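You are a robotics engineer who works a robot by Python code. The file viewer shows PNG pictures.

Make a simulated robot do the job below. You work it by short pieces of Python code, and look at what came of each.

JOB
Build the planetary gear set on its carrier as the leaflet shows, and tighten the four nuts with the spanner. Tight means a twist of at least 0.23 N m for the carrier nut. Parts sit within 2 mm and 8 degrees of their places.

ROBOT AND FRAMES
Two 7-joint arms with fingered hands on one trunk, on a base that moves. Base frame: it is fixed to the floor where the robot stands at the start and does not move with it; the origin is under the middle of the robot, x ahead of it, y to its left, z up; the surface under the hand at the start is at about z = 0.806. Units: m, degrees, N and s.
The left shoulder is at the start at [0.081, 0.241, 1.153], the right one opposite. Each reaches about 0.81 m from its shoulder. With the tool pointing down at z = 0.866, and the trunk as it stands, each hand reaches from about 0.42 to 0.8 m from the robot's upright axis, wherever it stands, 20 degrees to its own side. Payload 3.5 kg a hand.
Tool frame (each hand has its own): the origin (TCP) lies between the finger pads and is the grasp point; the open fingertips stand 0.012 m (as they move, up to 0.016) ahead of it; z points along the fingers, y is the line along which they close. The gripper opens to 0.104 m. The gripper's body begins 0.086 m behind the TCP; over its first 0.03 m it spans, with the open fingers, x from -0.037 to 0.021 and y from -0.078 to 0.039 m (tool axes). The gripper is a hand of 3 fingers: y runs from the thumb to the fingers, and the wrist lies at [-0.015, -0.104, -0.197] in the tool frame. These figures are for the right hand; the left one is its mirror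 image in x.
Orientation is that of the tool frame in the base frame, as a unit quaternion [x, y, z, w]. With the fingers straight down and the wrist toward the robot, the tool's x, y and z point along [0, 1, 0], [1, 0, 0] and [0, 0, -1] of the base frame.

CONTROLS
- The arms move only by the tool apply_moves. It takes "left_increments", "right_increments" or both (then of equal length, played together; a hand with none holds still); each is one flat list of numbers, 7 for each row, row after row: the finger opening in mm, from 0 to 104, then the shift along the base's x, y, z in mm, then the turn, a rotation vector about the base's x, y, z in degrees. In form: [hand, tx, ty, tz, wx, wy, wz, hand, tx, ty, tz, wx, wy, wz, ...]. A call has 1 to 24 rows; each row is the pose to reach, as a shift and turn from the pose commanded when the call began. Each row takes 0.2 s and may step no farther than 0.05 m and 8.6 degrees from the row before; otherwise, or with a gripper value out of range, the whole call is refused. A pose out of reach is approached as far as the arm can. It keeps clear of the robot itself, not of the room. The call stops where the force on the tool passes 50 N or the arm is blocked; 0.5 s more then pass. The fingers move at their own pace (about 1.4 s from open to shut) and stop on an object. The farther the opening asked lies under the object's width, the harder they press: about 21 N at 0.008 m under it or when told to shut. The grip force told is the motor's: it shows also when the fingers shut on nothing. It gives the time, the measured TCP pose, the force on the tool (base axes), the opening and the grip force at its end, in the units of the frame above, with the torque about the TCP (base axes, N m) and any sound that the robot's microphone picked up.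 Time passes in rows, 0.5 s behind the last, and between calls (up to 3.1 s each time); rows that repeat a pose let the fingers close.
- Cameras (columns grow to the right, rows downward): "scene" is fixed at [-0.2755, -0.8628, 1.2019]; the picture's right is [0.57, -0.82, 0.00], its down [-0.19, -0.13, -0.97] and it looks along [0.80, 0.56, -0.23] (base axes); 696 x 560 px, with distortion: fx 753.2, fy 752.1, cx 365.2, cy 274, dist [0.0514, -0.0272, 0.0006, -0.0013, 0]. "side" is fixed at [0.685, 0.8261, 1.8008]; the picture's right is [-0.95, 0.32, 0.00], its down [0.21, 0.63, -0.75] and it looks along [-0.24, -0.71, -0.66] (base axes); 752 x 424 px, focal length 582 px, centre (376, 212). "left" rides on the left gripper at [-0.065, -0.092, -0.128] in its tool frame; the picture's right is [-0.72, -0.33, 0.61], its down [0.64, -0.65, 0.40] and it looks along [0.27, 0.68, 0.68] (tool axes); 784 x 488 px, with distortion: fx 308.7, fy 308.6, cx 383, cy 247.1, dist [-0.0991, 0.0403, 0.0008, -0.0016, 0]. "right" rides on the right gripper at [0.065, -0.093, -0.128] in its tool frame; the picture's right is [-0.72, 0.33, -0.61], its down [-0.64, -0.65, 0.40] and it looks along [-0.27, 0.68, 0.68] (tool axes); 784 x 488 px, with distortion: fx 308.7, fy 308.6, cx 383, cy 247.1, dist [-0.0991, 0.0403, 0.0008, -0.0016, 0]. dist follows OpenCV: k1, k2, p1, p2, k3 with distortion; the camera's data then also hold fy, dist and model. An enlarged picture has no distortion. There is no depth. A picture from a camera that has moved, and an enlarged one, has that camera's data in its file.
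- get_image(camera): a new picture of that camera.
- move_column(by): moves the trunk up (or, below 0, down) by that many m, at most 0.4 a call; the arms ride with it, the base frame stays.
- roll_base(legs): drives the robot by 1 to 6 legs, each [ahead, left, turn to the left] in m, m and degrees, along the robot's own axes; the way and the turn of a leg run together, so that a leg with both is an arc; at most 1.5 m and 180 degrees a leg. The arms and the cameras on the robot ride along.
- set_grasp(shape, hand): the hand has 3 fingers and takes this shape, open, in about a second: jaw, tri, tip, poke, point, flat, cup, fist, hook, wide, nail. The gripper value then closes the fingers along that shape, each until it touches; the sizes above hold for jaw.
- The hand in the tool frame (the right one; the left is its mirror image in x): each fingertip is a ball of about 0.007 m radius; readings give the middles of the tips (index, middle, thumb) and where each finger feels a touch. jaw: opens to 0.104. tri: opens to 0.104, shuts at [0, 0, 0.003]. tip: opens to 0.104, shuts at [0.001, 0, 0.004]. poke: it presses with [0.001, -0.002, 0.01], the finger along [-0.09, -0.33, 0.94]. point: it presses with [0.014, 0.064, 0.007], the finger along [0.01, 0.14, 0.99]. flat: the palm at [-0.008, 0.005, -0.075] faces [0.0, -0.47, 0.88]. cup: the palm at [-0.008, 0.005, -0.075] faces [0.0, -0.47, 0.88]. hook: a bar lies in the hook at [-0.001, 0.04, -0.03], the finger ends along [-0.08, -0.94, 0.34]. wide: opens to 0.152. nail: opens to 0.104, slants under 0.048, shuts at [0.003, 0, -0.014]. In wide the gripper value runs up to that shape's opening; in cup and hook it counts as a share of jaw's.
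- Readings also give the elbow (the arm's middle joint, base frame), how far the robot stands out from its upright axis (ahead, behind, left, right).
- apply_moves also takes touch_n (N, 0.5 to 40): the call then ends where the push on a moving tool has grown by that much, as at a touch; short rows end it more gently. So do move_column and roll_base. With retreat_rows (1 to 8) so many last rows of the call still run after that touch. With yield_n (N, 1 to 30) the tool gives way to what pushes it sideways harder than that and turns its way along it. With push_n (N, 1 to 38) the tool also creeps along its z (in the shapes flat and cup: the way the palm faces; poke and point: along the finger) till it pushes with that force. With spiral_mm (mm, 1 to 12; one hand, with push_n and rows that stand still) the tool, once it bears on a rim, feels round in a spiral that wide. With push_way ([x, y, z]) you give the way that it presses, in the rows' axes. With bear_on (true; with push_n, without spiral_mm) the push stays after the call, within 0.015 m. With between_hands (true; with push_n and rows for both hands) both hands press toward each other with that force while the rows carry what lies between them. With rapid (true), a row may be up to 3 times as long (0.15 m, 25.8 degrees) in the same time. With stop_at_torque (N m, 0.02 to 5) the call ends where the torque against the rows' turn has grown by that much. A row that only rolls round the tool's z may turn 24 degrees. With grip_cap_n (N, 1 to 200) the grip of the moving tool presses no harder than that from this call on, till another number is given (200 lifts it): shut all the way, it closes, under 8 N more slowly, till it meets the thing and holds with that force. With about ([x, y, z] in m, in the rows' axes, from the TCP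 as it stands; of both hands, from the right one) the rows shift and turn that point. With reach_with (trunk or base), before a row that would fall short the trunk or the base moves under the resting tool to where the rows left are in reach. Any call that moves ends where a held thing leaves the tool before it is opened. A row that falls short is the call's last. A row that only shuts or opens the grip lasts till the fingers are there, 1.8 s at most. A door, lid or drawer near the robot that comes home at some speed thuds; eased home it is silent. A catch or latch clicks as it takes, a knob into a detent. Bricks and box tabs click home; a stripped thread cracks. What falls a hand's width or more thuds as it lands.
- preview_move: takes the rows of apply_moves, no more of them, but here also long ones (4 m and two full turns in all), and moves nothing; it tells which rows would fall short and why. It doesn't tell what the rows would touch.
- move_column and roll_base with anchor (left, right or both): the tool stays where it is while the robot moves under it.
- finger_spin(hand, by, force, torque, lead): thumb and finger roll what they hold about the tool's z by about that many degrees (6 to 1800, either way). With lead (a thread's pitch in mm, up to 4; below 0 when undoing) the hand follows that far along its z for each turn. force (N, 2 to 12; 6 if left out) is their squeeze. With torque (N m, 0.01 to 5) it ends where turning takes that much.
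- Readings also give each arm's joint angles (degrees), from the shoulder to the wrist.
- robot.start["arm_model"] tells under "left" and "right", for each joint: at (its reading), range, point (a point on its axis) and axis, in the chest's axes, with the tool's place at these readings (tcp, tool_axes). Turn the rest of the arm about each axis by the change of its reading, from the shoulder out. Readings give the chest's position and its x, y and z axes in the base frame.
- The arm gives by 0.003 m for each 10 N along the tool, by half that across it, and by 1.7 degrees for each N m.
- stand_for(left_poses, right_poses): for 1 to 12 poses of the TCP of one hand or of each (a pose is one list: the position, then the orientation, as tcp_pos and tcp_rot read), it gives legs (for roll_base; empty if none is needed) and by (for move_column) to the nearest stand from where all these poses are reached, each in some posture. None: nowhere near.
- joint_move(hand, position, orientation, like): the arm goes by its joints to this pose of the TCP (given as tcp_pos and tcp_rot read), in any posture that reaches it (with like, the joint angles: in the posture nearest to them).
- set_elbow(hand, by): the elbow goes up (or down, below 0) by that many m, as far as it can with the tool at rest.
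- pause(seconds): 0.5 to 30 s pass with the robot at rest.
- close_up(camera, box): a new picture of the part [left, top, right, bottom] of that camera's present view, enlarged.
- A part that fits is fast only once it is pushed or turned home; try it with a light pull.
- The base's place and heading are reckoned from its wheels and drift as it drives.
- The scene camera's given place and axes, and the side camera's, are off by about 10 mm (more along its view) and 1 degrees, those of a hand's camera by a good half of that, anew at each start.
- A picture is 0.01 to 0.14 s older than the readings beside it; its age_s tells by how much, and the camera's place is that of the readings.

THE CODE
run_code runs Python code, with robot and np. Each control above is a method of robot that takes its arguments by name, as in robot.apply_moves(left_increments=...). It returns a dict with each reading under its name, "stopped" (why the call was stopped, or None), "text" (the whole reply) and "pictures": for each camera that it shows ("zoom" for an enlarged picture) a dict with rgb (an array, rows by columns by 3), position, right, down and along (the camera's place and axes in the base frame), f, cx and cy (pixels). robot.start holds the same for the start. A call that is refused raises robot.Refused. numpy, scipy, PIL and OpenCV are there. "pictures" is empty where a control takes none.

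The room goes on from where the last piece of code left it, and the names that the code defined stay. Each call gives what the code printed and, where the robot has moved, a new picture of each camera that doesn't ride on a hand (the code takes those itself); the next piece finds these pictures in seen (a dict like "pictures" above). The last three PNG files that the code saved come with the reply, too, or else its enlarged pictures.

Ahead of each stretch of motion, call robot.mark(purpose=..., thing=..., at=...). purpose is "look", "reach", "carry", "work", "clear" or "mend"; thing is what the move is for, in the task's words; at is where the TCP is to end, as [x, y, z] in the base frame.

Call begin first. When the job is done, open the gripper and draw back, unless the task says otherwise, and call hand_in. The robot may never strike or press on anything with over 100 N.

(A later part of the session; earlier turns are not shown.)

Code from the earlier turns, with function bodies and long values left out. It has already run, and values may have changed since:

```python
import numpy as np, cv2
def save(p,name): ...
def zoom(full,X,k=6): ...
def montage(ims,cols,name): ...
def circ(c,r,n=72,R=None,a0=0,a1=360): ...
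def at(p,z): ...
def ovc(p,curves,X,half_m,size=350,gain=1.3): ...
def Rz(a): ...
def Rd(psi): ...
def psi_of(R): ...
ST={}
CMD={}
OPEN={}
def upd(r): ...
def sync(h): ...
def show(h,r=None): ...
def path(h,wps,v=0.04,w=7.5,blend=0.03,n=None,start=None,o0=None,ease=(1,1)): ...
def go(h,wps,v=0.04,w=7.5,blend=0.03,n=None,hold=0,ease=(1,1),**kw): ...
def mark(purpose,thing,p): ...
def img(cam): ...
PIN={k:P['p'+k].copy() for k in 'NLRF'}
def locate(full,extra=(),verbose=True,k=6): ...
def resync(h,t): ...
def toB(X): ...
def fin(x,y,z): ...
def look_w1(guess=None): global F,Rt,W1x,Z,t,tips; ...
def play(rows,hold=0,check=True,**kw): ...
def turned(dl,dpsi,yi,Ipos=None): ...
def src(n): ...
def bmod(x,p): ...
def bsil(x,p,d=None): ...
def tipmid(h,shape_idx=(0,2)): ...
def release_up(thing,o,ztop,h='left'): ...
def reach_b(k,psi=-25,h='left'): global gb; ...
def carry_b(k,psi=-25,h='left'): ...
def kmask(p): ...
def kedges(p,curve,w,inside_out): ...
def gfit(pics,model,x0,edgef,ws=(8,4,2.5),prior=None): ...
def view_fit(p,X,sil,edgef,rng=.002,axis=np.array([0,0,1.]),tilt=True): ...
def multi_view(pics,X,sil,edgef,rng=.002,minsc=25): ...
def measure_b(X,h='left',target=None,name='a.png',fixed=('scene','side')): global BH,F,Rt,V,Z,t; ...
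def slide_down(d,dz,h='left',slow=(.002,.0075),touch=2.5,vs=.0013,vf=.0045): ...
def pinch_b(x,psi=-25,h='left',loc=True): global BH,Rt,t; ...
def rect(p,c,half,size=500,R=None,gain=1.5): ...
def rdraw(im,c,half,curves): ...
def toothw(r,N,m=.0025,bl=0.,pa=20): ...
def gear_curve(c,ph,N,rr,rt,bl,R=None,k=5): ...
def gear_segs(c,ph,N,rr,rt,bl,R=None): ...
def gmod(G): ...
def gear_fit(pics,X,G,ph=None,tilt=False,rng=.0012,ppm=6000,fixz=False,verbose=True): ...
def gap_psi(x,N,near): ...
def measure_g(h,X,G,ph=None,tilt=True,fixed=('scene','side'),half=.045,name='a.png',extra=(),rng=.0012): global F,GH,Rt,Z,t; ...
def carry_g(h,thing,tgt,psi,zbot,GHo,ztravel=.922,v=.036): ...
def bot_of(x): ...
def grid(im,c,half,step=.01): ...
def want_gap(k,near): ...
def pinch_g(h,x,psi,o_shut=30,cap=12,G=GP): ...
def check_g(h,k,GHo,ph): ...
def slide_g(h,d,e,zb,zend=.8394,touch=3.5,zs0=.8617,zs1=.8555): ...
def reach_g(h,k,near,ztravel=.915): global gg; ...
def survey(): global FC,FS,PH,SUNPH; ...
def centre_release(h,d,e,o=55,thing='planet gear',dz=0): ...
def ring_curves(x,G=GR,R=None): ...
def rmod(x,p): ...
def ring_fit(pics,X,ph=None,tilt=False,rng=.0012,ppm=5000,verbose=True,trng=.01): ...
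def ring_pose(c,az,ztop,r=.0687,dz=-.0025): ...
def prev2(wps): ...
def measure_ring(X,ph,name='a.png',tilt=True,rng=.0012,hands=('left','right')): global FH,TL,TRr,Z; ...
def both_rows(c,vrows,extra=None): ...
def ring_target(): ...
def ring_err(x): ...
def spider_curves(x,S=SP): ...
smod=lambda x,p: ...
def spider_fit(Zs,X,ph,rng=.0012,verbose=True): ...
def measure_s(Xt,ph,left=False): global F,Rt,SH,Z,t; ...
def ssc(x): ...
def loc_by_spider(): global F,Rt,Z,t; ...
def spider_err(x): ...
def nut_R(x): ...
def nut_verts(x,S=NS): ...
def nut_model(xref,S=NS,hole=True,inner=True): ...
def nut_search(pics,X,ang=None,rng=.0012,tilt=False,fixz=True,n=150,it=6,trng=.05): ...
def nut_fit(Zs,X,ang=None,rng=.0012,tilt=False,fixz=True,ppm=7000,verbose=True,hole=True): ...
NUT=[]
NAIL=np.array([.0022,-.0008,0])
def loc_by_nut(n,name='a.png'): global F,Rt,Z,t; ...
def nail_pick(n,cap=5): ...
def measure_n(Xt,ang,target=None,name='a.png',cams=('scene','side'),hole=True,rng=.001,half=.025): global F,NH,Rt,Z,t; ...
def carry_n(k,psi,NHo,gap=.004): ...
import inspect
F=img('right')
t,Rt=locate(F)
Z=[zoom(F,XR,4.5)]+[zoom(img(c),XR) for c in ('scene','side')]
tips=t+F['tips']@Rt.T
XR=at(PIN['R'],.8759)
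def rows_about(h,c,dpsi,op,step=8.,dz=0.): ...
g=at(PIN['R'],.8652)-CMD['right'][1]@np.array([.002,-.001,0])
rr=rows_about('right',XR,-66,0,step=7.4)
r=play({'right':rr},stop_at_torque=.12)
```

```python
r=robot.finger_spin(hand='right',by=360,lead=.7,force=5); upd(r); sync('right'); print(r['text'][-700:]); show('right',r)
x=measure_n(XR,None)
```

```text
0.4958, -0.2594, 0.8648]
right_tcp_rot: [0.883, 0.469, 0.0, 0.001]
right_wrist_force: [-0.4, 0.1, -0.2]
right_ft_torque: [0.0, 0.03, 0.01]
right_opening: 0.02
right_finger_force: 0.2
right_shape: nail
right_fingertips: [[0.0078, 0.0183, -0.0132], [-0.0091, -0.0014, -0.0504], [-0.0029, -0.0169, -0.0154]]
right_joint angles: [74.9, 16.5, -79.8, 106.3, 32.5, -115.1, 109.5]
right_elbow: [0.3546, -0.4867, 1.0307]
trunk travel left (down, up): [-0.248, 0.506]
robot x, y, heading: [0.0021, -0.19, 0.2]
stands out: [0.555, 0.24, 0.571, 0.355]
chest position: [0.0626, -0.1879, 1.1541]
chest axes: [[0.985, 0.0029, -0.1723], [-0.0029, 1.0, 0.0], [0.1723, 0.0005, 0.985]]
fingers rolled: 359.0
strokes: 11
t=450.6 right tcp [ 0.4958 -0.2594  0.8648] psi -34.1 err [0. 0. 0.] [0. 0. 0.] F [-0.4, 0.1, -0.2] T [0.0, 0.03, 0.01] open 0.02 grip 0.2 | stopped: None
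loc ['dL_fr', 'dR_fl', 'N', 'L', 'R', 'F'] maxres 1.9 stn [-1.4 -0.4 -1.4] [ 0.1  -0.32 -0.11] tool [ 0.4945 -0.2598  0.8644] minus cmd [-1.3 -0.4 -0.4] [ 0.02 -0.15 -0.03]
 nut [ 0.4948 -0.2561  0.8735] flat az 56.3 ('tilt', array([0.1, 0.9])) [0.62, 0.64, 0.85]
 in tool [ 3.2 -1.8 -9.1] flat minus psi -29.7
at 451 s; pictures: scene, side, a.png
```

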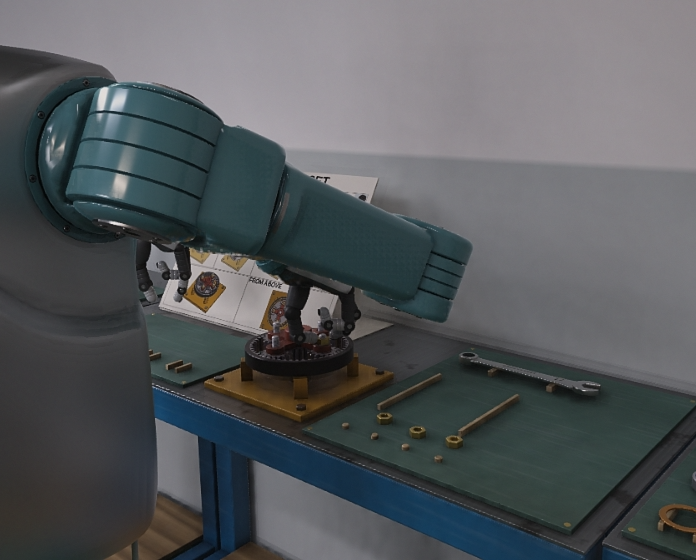

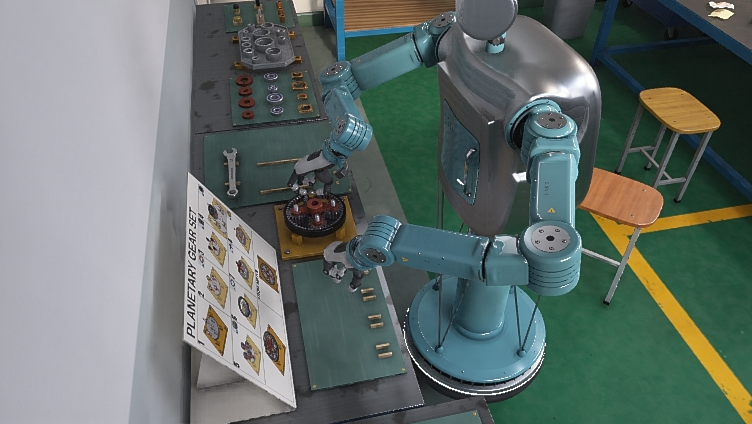

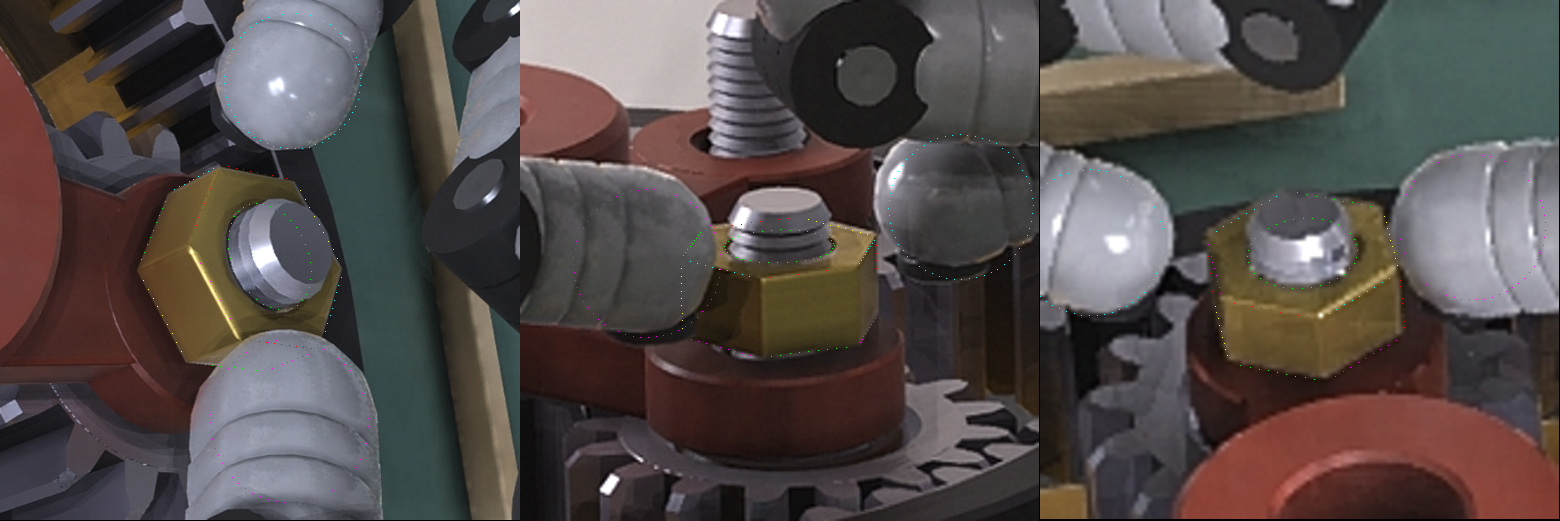

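```python
r=robot.finger_spin(hand='right',by=240,lead=.8,force=5); upd(r); sync('right'); print(r['text'][-160:]); show('right',r)
x=measure_n(at(PIN['R'],.8725),None)
```

```text
chest position: [0.0626, -0.1879, 1.1541]
chest axes: [[0.985, 0.0029, -0.1723], [-0.0029, 1.0, 0.0], [0.1723, 0.0005, 0.985]]
fingers rolled: 238.0
strokes: 9
t=471.1 right tcp [ 0.4956 -0.2593  0.8645] psi -34.1 err [0. 0. 0.] [0. 0. 0.] F [0.6, 0.7, 0.0] T [0.0, 0.02, 0.0] open 0.0213 grip 0.1 | stopped: None
loc ['dL_fr', 'dR_fl', 'N', 'L', 'R', 'F'] maxres 1.5 stn [-1.3 -0.4 -1.5] [ 0.1  -0.33 -0.1 ] tool [ 0.4944 -0.2597  0.864 ] minus cmd [-1.2 -0.4 -0.5] [ 0.01 -0.15 -0.03]
 nut [ 0.4948 -0.2563  0.872 ] flat az 57.0 ('tilt', array([-1.5,  0.4])) [0.56, 0.77, 0.82]
 in tool [ 3.1 -1.5 -8. ] flat minus psi -28.9
at 471 s; pictures: scene, side, a.png
```

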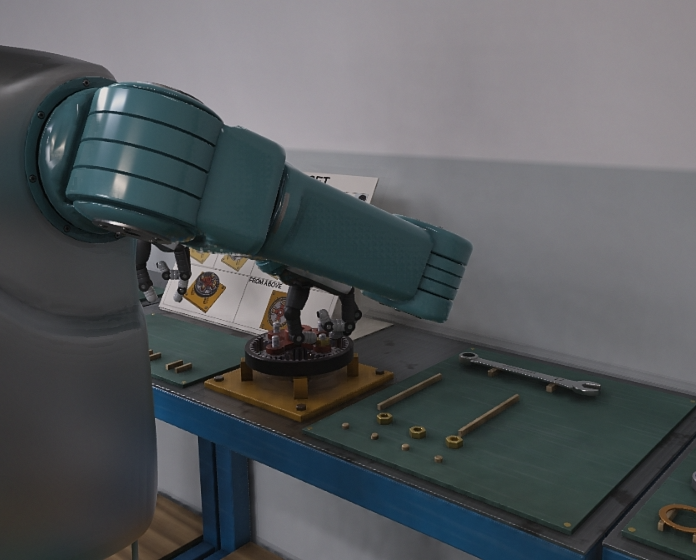

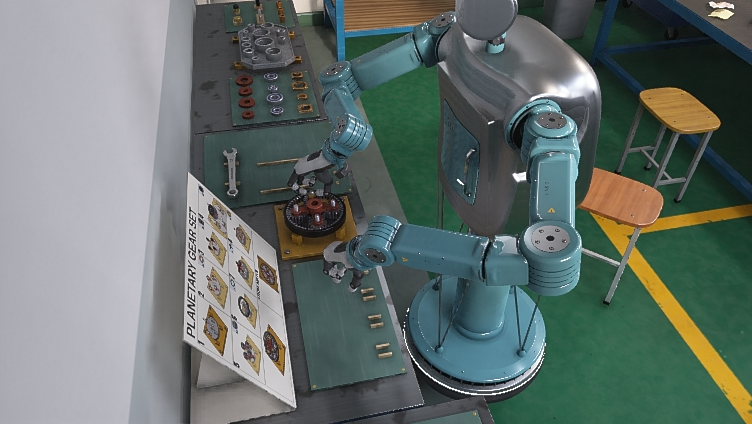

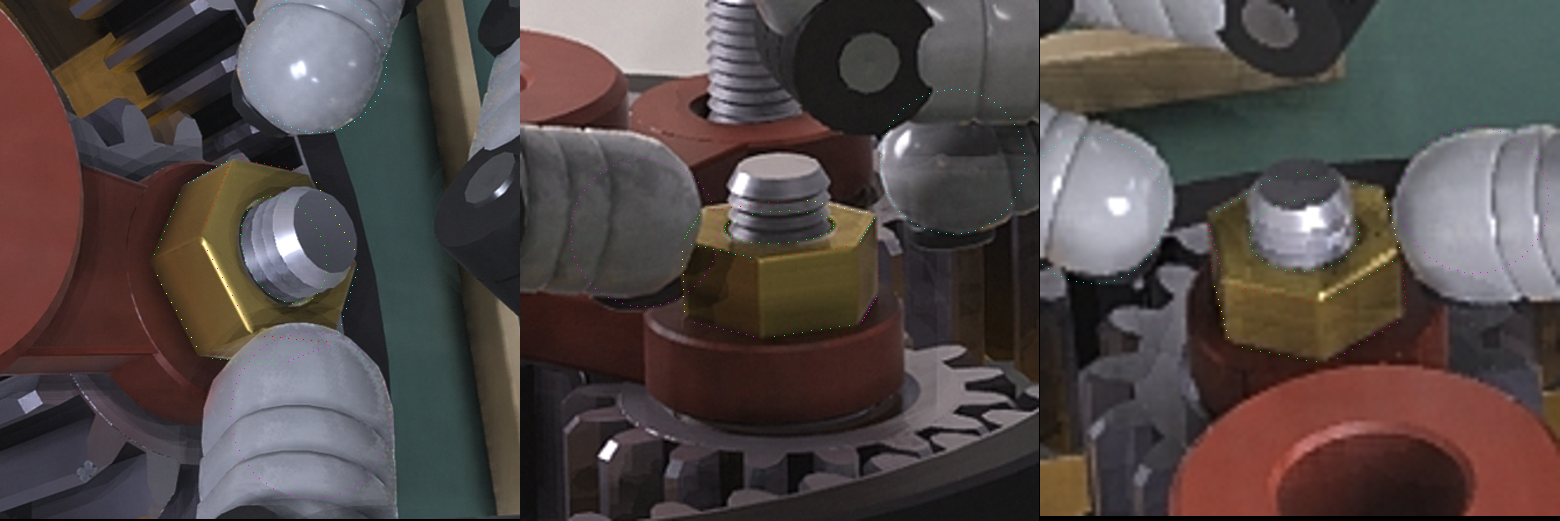

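```python
r=robot.finger_spin(hand='right',by=120,lead=.8,force=5); upd(r); sync('right'); print(r['text'][-160:]); show('right',r)
x=measure_n(at(PIN['R'],.872),None)
```

```text
]
chest position: [0.0626, -0.1879, 1.1541]
chest axes: [[0.985, 0.0029, -0.1723], [-0.003, 1.0, 0.0], [0.1723, 0.0005, 0.985]]
fingers rolled: 118.0
strokes: 7
t=488.1 right tcp [ 0.4945 -0.2591  0.8668] psi -34.1 err [0. 0. 0.] [0. 0. 0.] F [1.1, 0.2, -0.5] T [0.0, 0.03, 0.01] open 0.0211 grip 0.0 | stopped: None
loc ['dL_fr', 'dR_fl', 'N', 'L', 'R', 'F'] maxres 1.7 stn [-0.7 -0.9 -0.9] [ 0.01 -0.19 -0.02] tool [ 0.4946 -0.2596  0.8658] minus cmd [ 0.1 -0.5 -1. ] [ 0.02 -0.16 -0.03]
 nut [ 0.4948 -0.2563  0.8721] flat az 32.7 ('tilt', array([-0.6, -0.2])) [0.57, 0.76, 0.78]
 in tool [ 2.9 -1.7 -6.3] flat minus psi 6.8
at 488 s; pictures: scene, side, a.png
```

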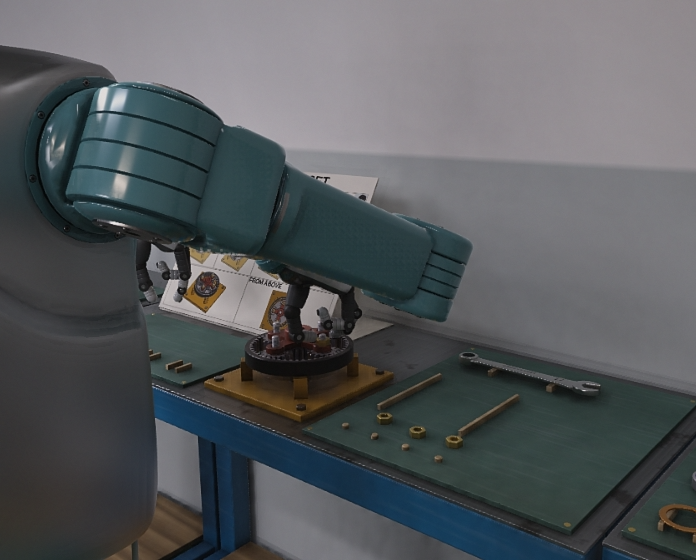

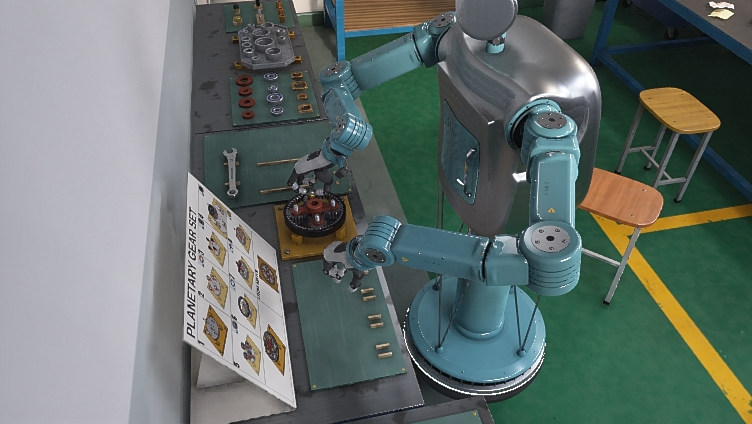

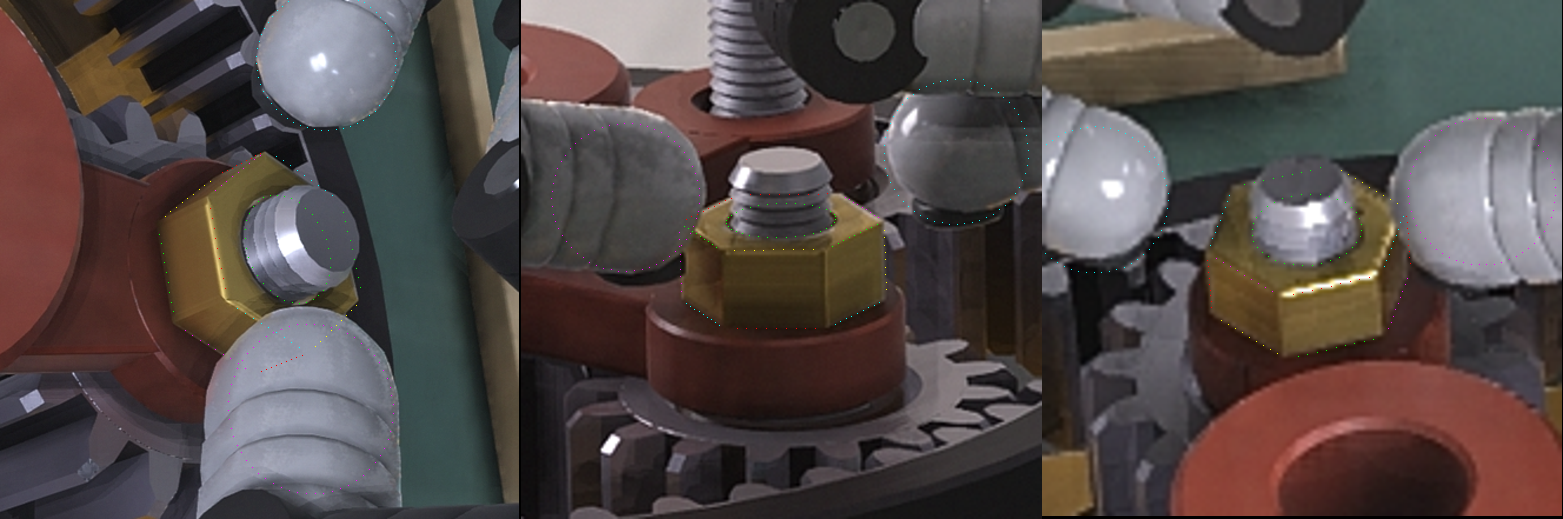

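```python
def to_nut(n,psi,zend=.8055):
    p0=CMD['right'][0]; g=at(n,zend)-Rd(psi)@NAIL; d=at(g,0)-at(p0,0); d/=np.linalg.norm(d)
    rows=path('right',[(at(p0,.897),None,27),(at(g,.897)-d*.05,psi,27),(at(g,.845),psi,27),(g,psi,27)],v=.03,blend=.02); print(len(rows))
    return rows,g
n=np.array(NUT[2]); rows,g=to_nut(n,67)
print(np.round(np.array(rows).reshape(-1,7),1))
mark('reach','second nut',g)
r=play({'right':rows}); print(ST['right_joint angles'])
loc_by_nut(n)
```

```text
22
[[   4.2    0.     0.     4.8    0.     0.     0. ]
 [  16.4   -0.    -0.1   19.     0.     0.     0.1]
 [  26.8   -1.3   -5.5   31.     0.     0.     3.1]
 [  27.    -4.5  -18.4   31.2    0.     0.    10.2]
 [  27.    -7.7  -31.4   31.2    0.     0.    17.4]
 [  27.   -10.8  -44.4   31.2    0.     0.    24.6]
 [  27.   -14.   -57.3   31.2    0.     0.    31.8]
 [  27.   -17.2  -70.3   31.2    0.     0.    39. ]
 [  27.   -20.3  -83.3   31.2    0.     0.1   46.2]
 [  27.   -23.5  -96.3   31.2    0.     0.1   53.4]
 [  27.   -26.7 -109.3   31.2    0.     0.1   60.6]
 [  27.   -29.9 -122.3   31.2    0.     0.1   67.8]
 [  27.   -33.  -135.2   31.2    0.     0.1   75. ]
 [  27.   -36.2 -148.2   31.2    0.     0.1   82.2]
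 [  27.   -39.4 -161.2   31.2    0.     0.1   89.4]
 [  27.   -42.5 -174.2   31.1    0.     0.1   96.6]
 [  27.   -46.4 -189.8   22.6    0.     0.1  100.8]
 [  27.   -51.  -209.     2.6    0.     0.1  101.1]
 [  27.   -55.2 -226.1  -19.1    0.     0.1  101.1]
 [  27.   -56.4 -230.8  -41.1    0.     0.1  101.1]
 [  27.   -56.4 -230.8  -55.5    0.     0.1  101.1]
 [  27.   -56.4 -230.8  -60.3    0.     0.1  101.1]]
t=492.9 right tcp [ 0.4392 -0.4897  0.8068] psi 66.8 err [1.  0.7 1.3] [ 0.   0.  -0.2] F [0.8, -0.1, 0.4] T [0.0, 0.0, -0.02] open 0.0268 grip 0.1 | stopped: None
[76.3, 75.0, -90.3, 106.5, 106.6, -41.2, -50.3]
loc ['dR_nl', 'R', 'F'] maxres 1.1 stn [ 0.3  0.3 -0.3] [ 0.03  0.07 -0.07] tool [ 0.4386 -0.4894  0.8068] minus cmd [0.3 1.  1.3] [ 0.07  0.15 -0.22]
 nut [ 0.4361 -0.4902  0.8103] flat az 18.5  [0.77]
 seen off [0.19 0.05 0.  ]
 nut in tool [ 2.  -1.7 -3.5] tool z 0.8068
at 493 s; pictures: scene, side, a.png
```

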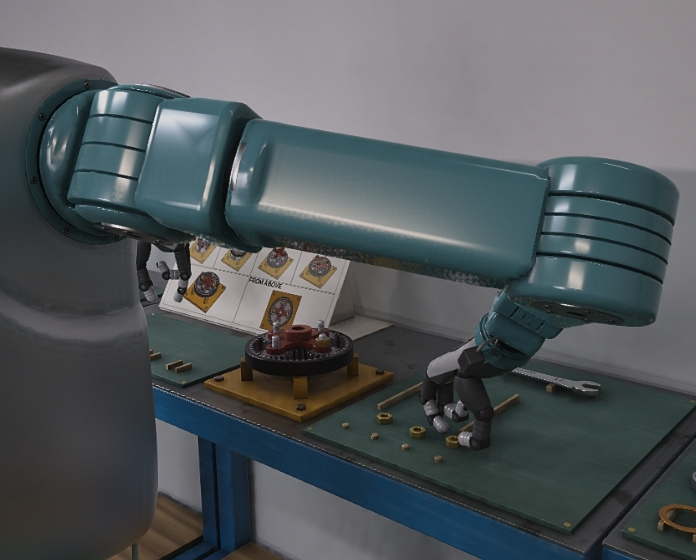

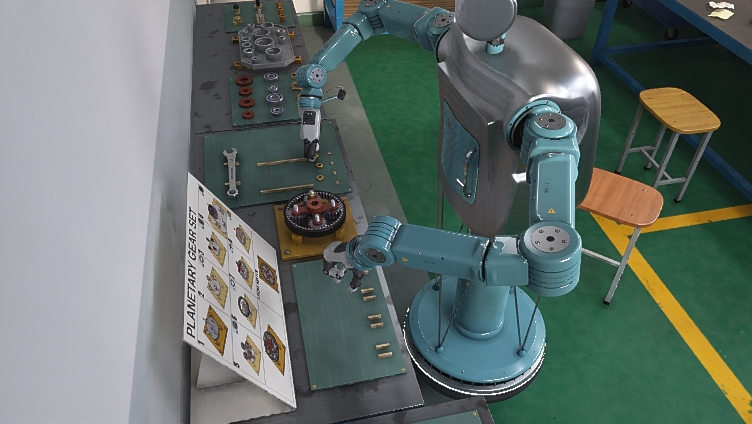

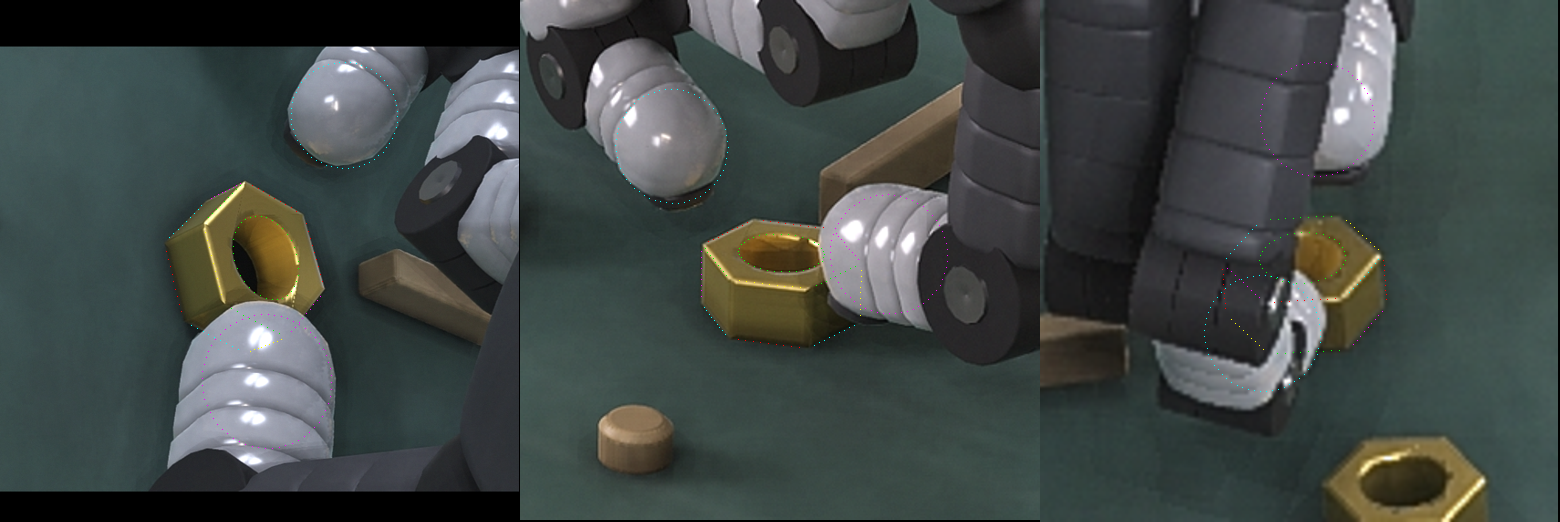

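```python
r=nail_pick(n)
def lift_n():
    rows=np.array([[0,0,0,d,0,0,0] for d in (4,10,16)],float); r=play({'right':rows}); print(ST['right_fingertips'],r.get('right_touch')); return r
mark('carry','second nut',at(PIN['F'],.866))
r=lift_n()
x=measure_n(np.array([.002,-.001,-.0105]),n[3]*1000,cams=('scene',))
```

```text
corr [-0.1 -0.9 -5.8]
t=493.8 right tcp [ 0.4392 -0.4899  0.7988] psi 66.8 err [ 1.   0.5 -2.2] [ 0.1  0.1 -0.2] F [0.4, 0.7, 3.2] T [0.09, 0.0, 0.0] open 0.0271 grip 0.0 | stopped: None
[[0.0022, 0.0213, -0.0139], [-0.0097, -0.0035, -0.0475], [0.0009, -0.0207, -0.0148]] [[0.0064, 0.0162, -0.0069], None, None] [0.78, 0.66, 2.48]
t=495.1 right tcp [ 0.4395 -0.4902  0.7984] psi 66.8 err [ 0.3 -0.3 -0.4] [-0.  -0.1 -0. ] F [0.9, -0.1, 3.8] T [0.07, 0.0, -0.04] open 0.0147 grip 4.7 | stopped: None
[[0.003, 0.0138, -0.0136], [-0.0077, -0.0027, -0.0511], [0.0034, -0.0153, -0.0144]] [[0.003, 0.0123, -0.0095], None, [0.004, -0.0087, -0.015]]
t=496.2 right tcp [ 0.4395 -0.4895  0.8133] psi 66.8 err [ 0.   0.7 -1.1] [-0.1  0.   0. ] F [-0.1, 0.8, -0.6] T [-0.01, -0.04, 0.01] open 0.0132 grip 5.0 | stopped: None
[[0.003, 0.0134, -0.014], [-0.0077, -0.003, -0.0576], [0.0034, -0.0153, -0.0144]] [[0.001, 0.0078, -0.0109], None, [0.0039, -0.0095, -0.0152]]
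loc ['dR_nl', 'L', 'R', 'F'] maxres 0.9 stn [-1.1  0.4 -2. ] [ 0.07 -0.02  0.11] tool [ 0.4388 -0.4904  0.8131] minus cmd [-0.7 -0.2 -1.3] [-0.13  0.15  0.08]
 nut [ 0.4369 -0.4893  0.8232] flat az 12.4 ('tilt', array([-0.9, -0.9])) [0.75, 0.53]
 in tool [  2.2   0.2 -10.1] flat minus psi 5.5
at 496 s; pictures: scene, side, a.png
```

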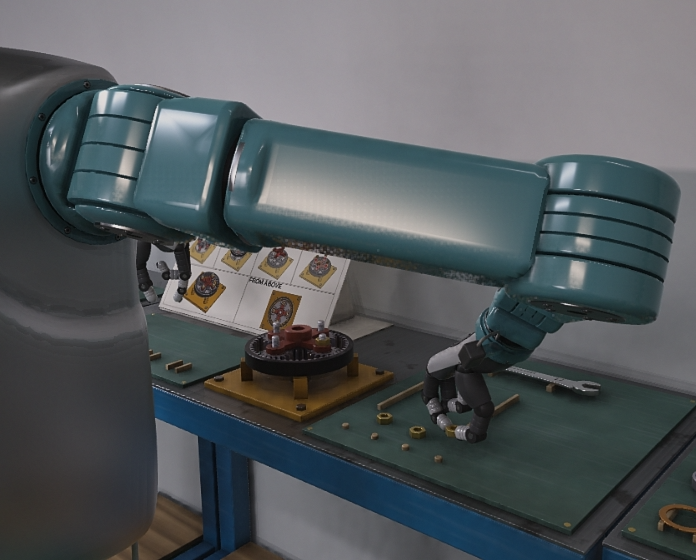

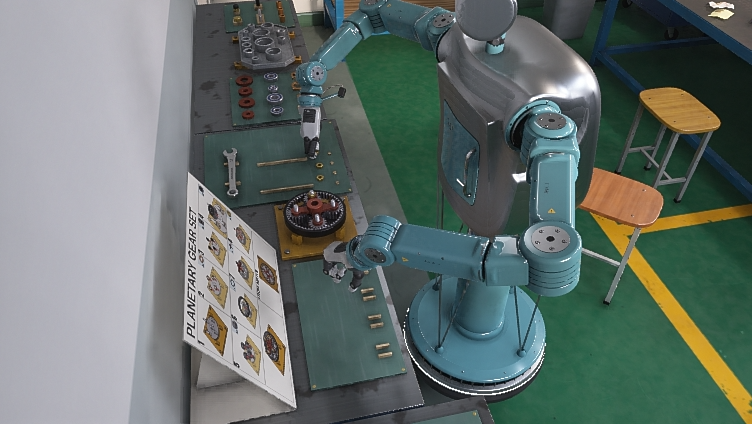

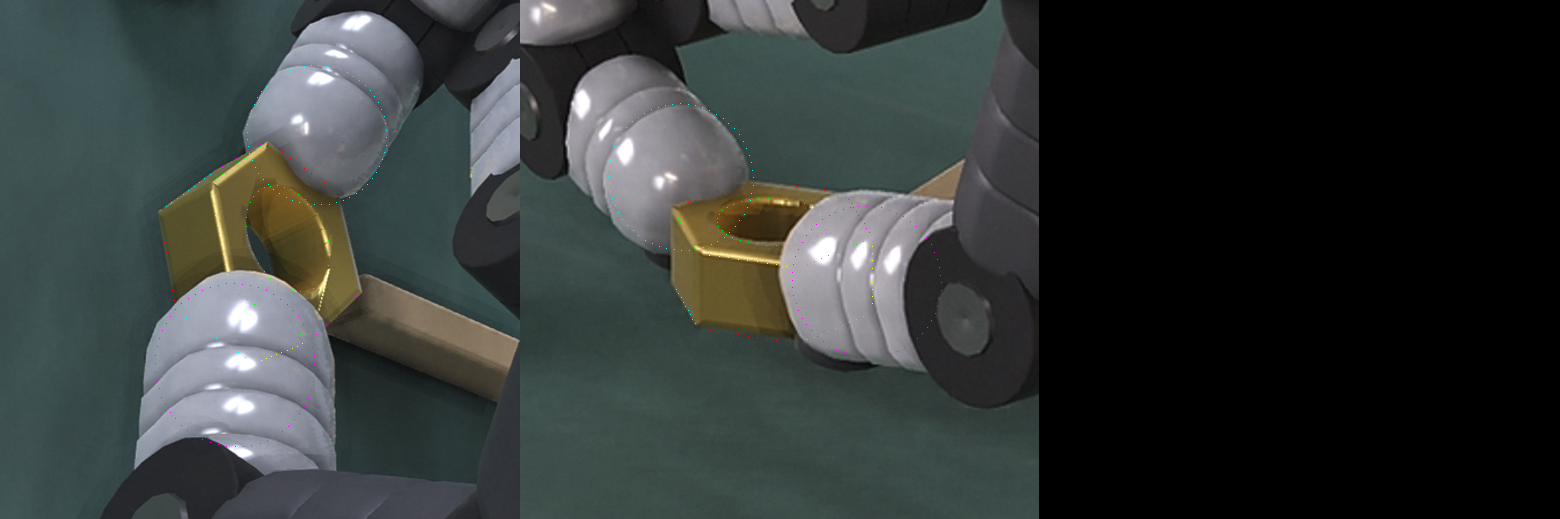

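```python
r=carry_n('F',70,NH)
x=measure_n(NH,x[3]*1000+3,target=PIN['F'])
```

```text
16
t=499.8 right tcp [ 0.5459 -0.2169  0.8796] psi 70.1 err [ 0.3 -0.5 -0.1] [-0.2  0.4  0.1] F [0.8, 0.6, -1.0] T [0.01, 0.0, -0.01] open 0.0131 grip 5.3 | stopped: None
[[0.003, 0.0134, -0.014], [-0.0077, -0.003, -0.0576], [0.002, -0.0145, -0.015]] [[0.0008, 0.0076, -0.0124], None, [0.0023, -0.0097, -0.0157]] [89.2, 27.7, -88.2, 86.4, 89.6, -50.4, -14.4]
loc ['dL_nr', 'dL_fr', 'N', 'L'] maxres 1.5 stn [-2.1  0.1 -0.3] [ 0.2   0.01 -0.09] tool [ 0.5454 -0.2161  0.8797] minus cmd [-0.1  0.3 -0. ] [0.04 0.38 0.17]
 nut [ 0.5426 -0.2166  0.8914] flat az 16.5 ('tilt', array([-3.6,  0.7])) [0.74, 0.49, 0.41]
 in tool [  2.6  -1.4 -11.6] flat minus psi 6.3
 stud minus bottom [ 1.09  1.37 -5.56]
at 500 s; pictures: scene, side, a.png
```

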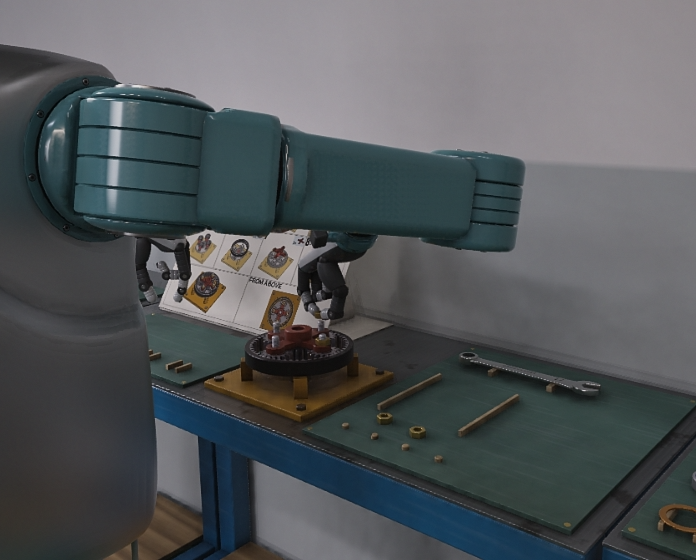

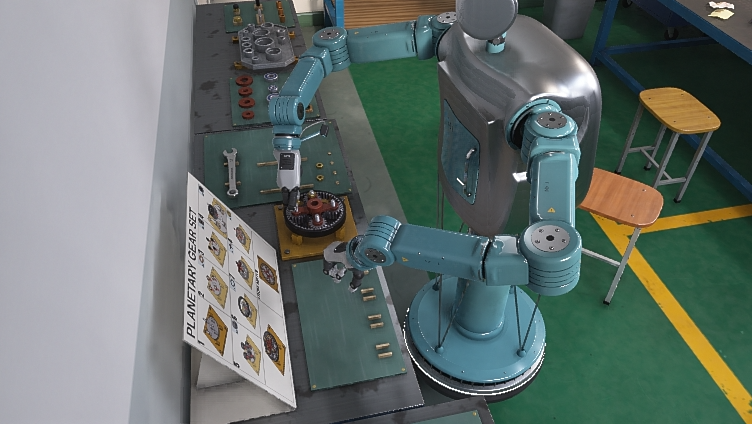

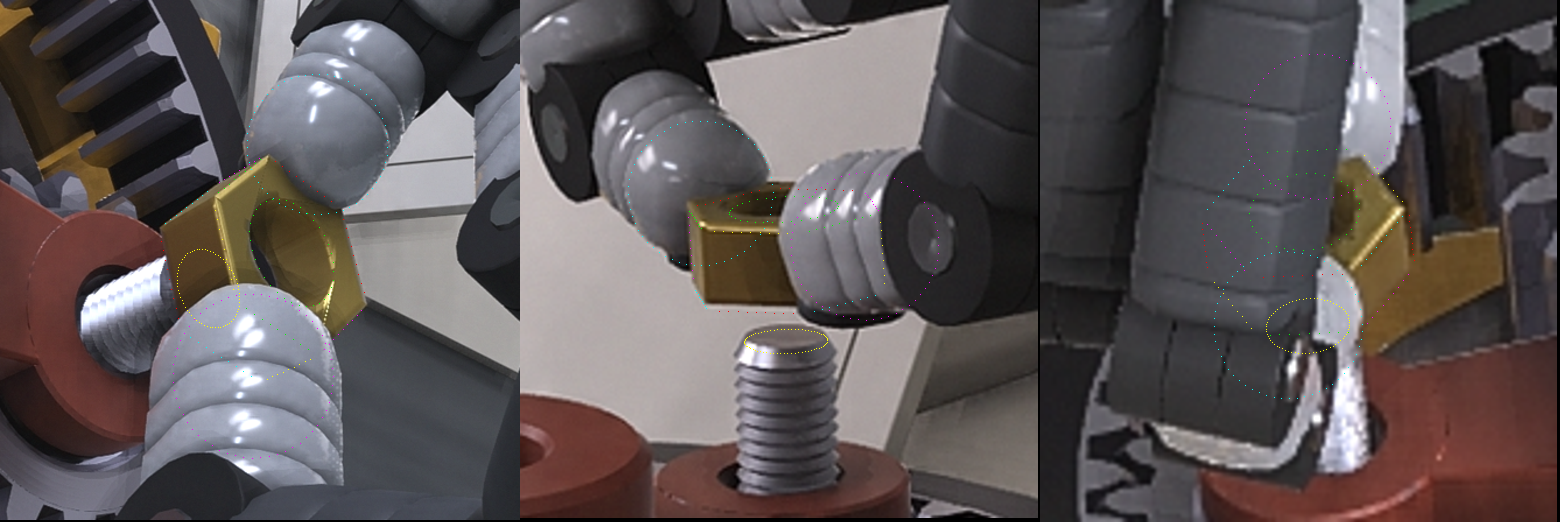

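```python
x=measure_n(x[:3],x[3]*1000,target=PIN['F'],cams=('scene',),rng=.0012)
print(PIN['F'])
FL=img('left'); tl,Rl=locate(FL); zl=zoom(FL,at(PIN['F'],.886),6)
montage([ovc(zl,nut_model(x)(x,zl)+[circ(PIN['F'],.004)],at(PIN['F'],.886),.025,size=600,gain=1.4)],1,'b.png')
```

```text
loc ['dL_nr', 'dL_fr', 'N', 'L'] maxres 1.4 stn [-2.1  0.1 -0.3] [ 0.2   0.01 -0.09] tool [ 0.5454 -0.2161  0.8797] minus cmd [-0.  0. -0.] [0.04 0.38 0.17]
 nut [ 0.5419 -0.2171  0.8921] flat az 15.8 ('tilt', array([-4.3,  0.9])) [0.67, 0.6]
 in tool [  3.1  -2.1 -12.4] flat minus psi 5.6
 stud minus bottom [ 1.84  1.92 -6.31]
[ 0.5436 -0.2155  0.8818]
loc ['dL_nr', 'dL_fr', 'L', 'F'] maxres 1.1 stn [-0.8 -1.  -1.3] [0.06 0.08 0.08] tool [0.4984 0.0605 0.8904] minus cmd [-0.1 -0.  -0.1] [0.17 0.22 0.32]
at 500 s; pictures: a.png, b.png
```

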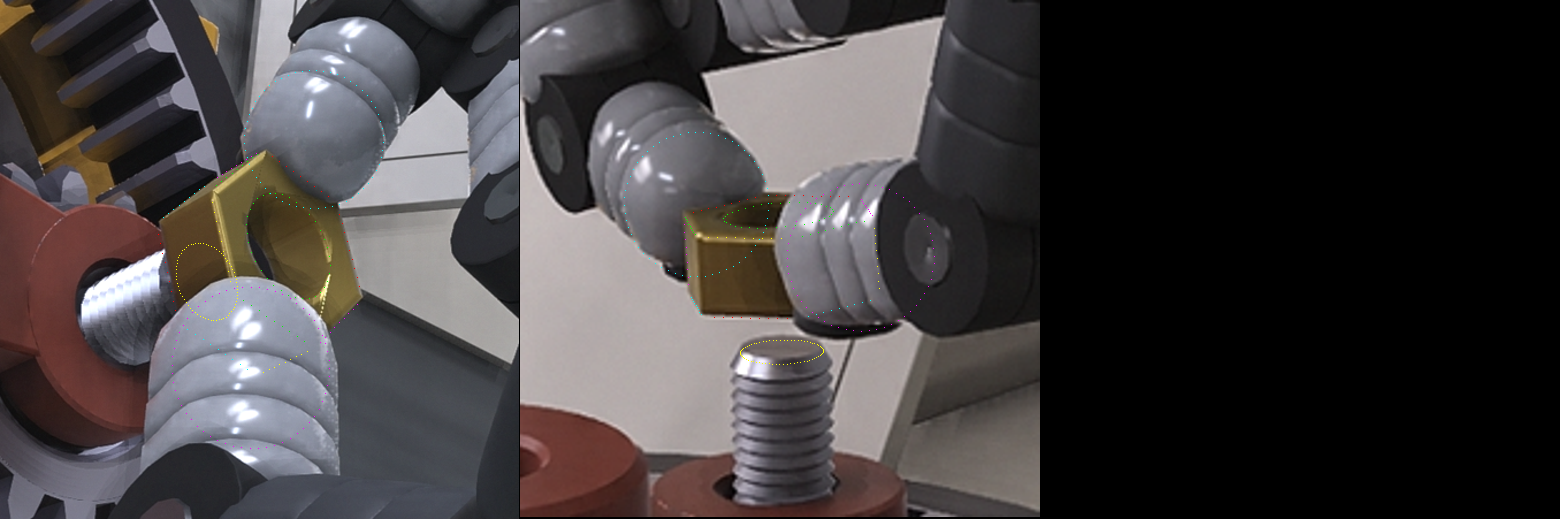

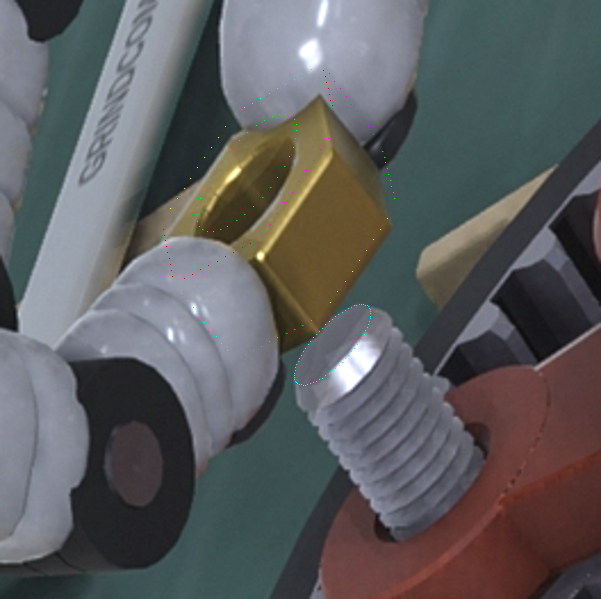

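```python
def measure3(X,ang,target,cams=('scene','left'),rng=.0015,name='a.png',half=.025):
    global F,Z,t,Rt,NH
    F=img('right'); t,Rt=locate(F); resync('right',t); X=t+Rt@X if np.linalg.norm(X)<.1 else np.array(X)
    Z=[zoom(F,X,4.5)]
    for c in cams:
        f=img(c)
        if c=='left': locate(f,verbose=False)
        Z.append(zoom(f,X))
    x,ss=nut_fit(Z,X,ang,rng=rng,tilt=True,fixz=False); NH=Rt.T@(x[:3]-t); print(' in tool',(NH*1000).round(1),'flat minus psi %.1f'%((x[3]*1000-psi_of(Rt)+30)%60-30))
    if target is not None: b=x[:3]-nut_R(x)[:,2]*.004; print(' stud minus bottom',((target-b)*1000).round(2))
    montage([ovc(q,nut_model(x)(x,q)+([circ(target,.004)] if target is not None else []),X,half,size=520,gain=1.4) for q in Z],len(Z),name); return x
x=measure3(np.array([.5437,-.2157,.8905]),16,PIN['F'])
```

```text
loc ['dL_nr', 'dL_fr', 'N', 'L'] maxres 1.4 stn [-2.1  0.1 -0.3] [ 0.2   0.01 -0.09] tool [ 0.5455 -0.2161  0.8797] minus cmd [ 0.  0. -0.] [0.04 0.38 0.17]
 nut [ 0.5428 -0.2163  0.8911] flat az 16.1 ('tilt', array([-3.8,  0.3])) [0.68, 0.44, 0.57]
 in tool [  2.5  -1.1 -11.4] flat minus psi 5.9
 stud minus bottom [ 0.83  1.15 -5.32]
at 500 s; pictures: a.png
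```

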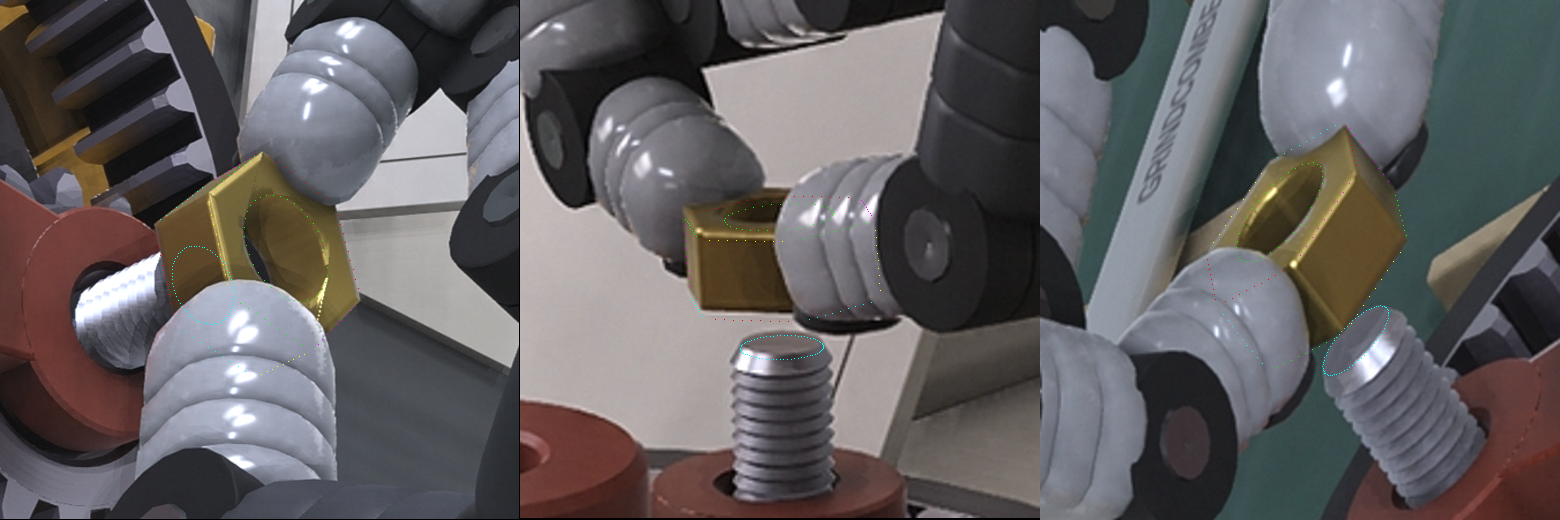

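```python
def lower_n(x,k,zt=.8652):
    p0=CMD['right'][0]; b=x[:3]-nut_R(x)[:,2]*.003; d=(PIN[k]-b)*1000; dz=(zt-p0[2])*1000
    zs=list(np.linspace(-1.5,dz,8)); rows=np.array([[0,d[0],d[1],z,0,0,0] for z in zs]); rows[0,1:3]*=.8
    r=play({'right':rows},touch_n=4); print(ST['right_fingertips'],r.get('right_touch')); return r
r=lower_n(x,'F')
x=measure3(NH,16,PIN['F'])
```

```text
t=501.9 right tcp [ 0.5456 -0.2157  0.8664] psi 70.1 err [-0.7 -0.6  1.2] [-0.2  0.4  0.1] F [-0.4, -1.6, 0.4] T [0.06, -0.03, 0.03] open 0.0131 grip 4.8 | stopped: None
[[0.003, 0.0134, -0.014], [-0.0077, -0.003, -0.0576], [0.002, -0.0145, -0.015]] [[-0.0005, 0.0076, -0.0103], None, [0.0027, -0.0089, -0.0147]]
loc ['N', 'L', 'R', 'F'] maxres 1.9 stn [-1.4  0.8 -2.5] [ 0.03  0.02 -0.07] tool [ 0.5455 -0.2149  0.8648] minus cmd [-0.8  0.2 -0.4] [-0.02  0.29  0.1 ]
 nut [ 0.5436 -0.2156  0.8762] flat az 13.0 ('tilt', array([-0. , -1.3])) [0.62, 0.5, 0.49]
 in tool [  1.6  -1.3 -11.3] flat minus psi 2.9
 stud minus bottom [-0.05  0.1   9.64]
at 502 s; pictures: scene, side, a.png
```

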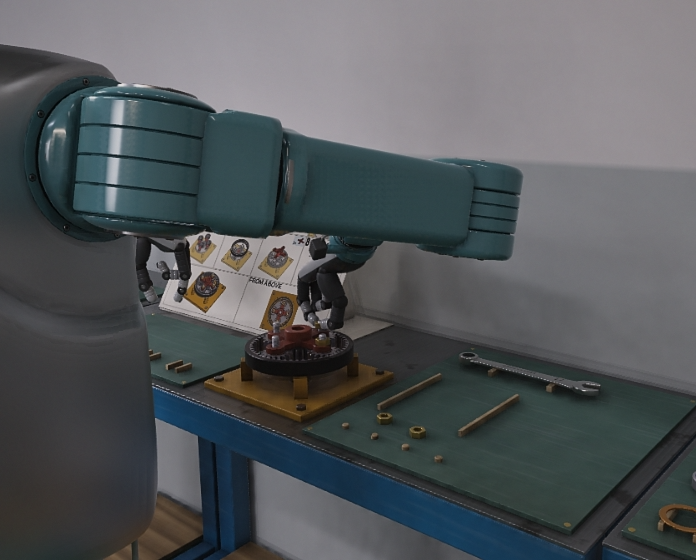

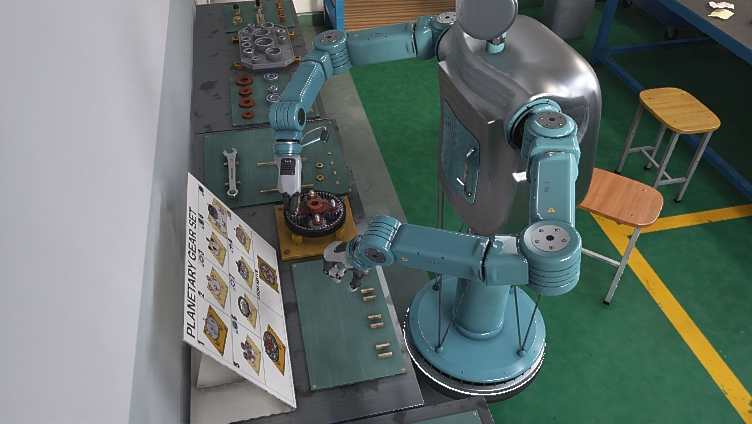

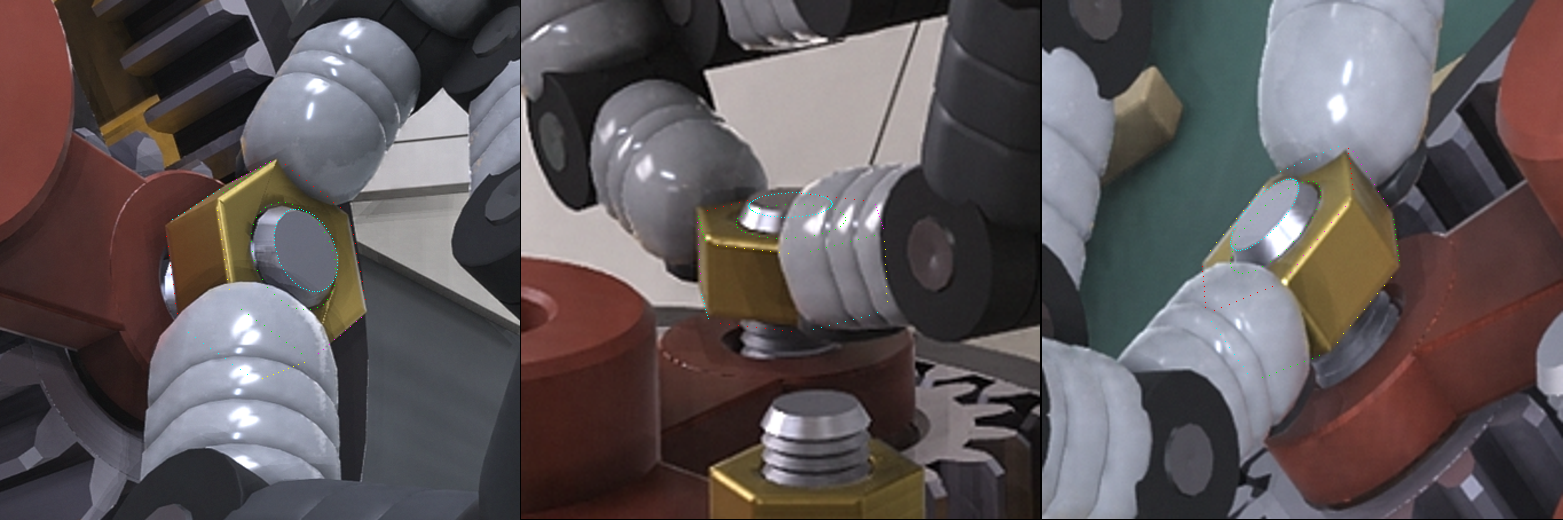

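```python
mark('work','second nut, run it on',at(PIN['F'],.863))
def spin(by,lead,force=5):
    r=robot.finger_spin(hand='right',by=by,lead=lead,force=force); upd(r); sync('right'); print(r['text'][-45:].replace('\n',' ')); show('right',r); return r
r=spin(660,1.0)
x=measure3(at(PIN['F'],.8735),None,PIN['F'],rng=.002)
```

```text
5, 0.9852]] fingers rolled: 662.0 strokes: 19
t=539.9 right tcp [ 0.5462 -0.2155  0.864 ] psi 70.1 err [0. 0. 0.] [0. 0. 0.] F [-0.5, -0.1, -0.3] T [0.01, 0.0, 0.0] open 0.0201 grip 0.1 | stopped: None
loc ['N', 'L', 'R', 'F'] maxres 1.5 stn [-1.7  1.6 -2.2] [ 0.14 -0.01 -0.04] tool [ 0.5451 -0.2142  0.8636] minus cmd [-1.1  1.3 -0.4] [ 0.05 -0.07  0.02]
 nut [ 0.5437 -0.2154  0.8721] flat az 27.3 ('tilt', array([ 1.1, -1.5])) [0.49, 0.57, 0.6]
 in tool [ 0.9 -1.6 -8.5] flat minus psi 17.2
 stud minus bottom [-0.18 -0.1  13.71]
at 540 s; pictures: scene, side, a.png
```

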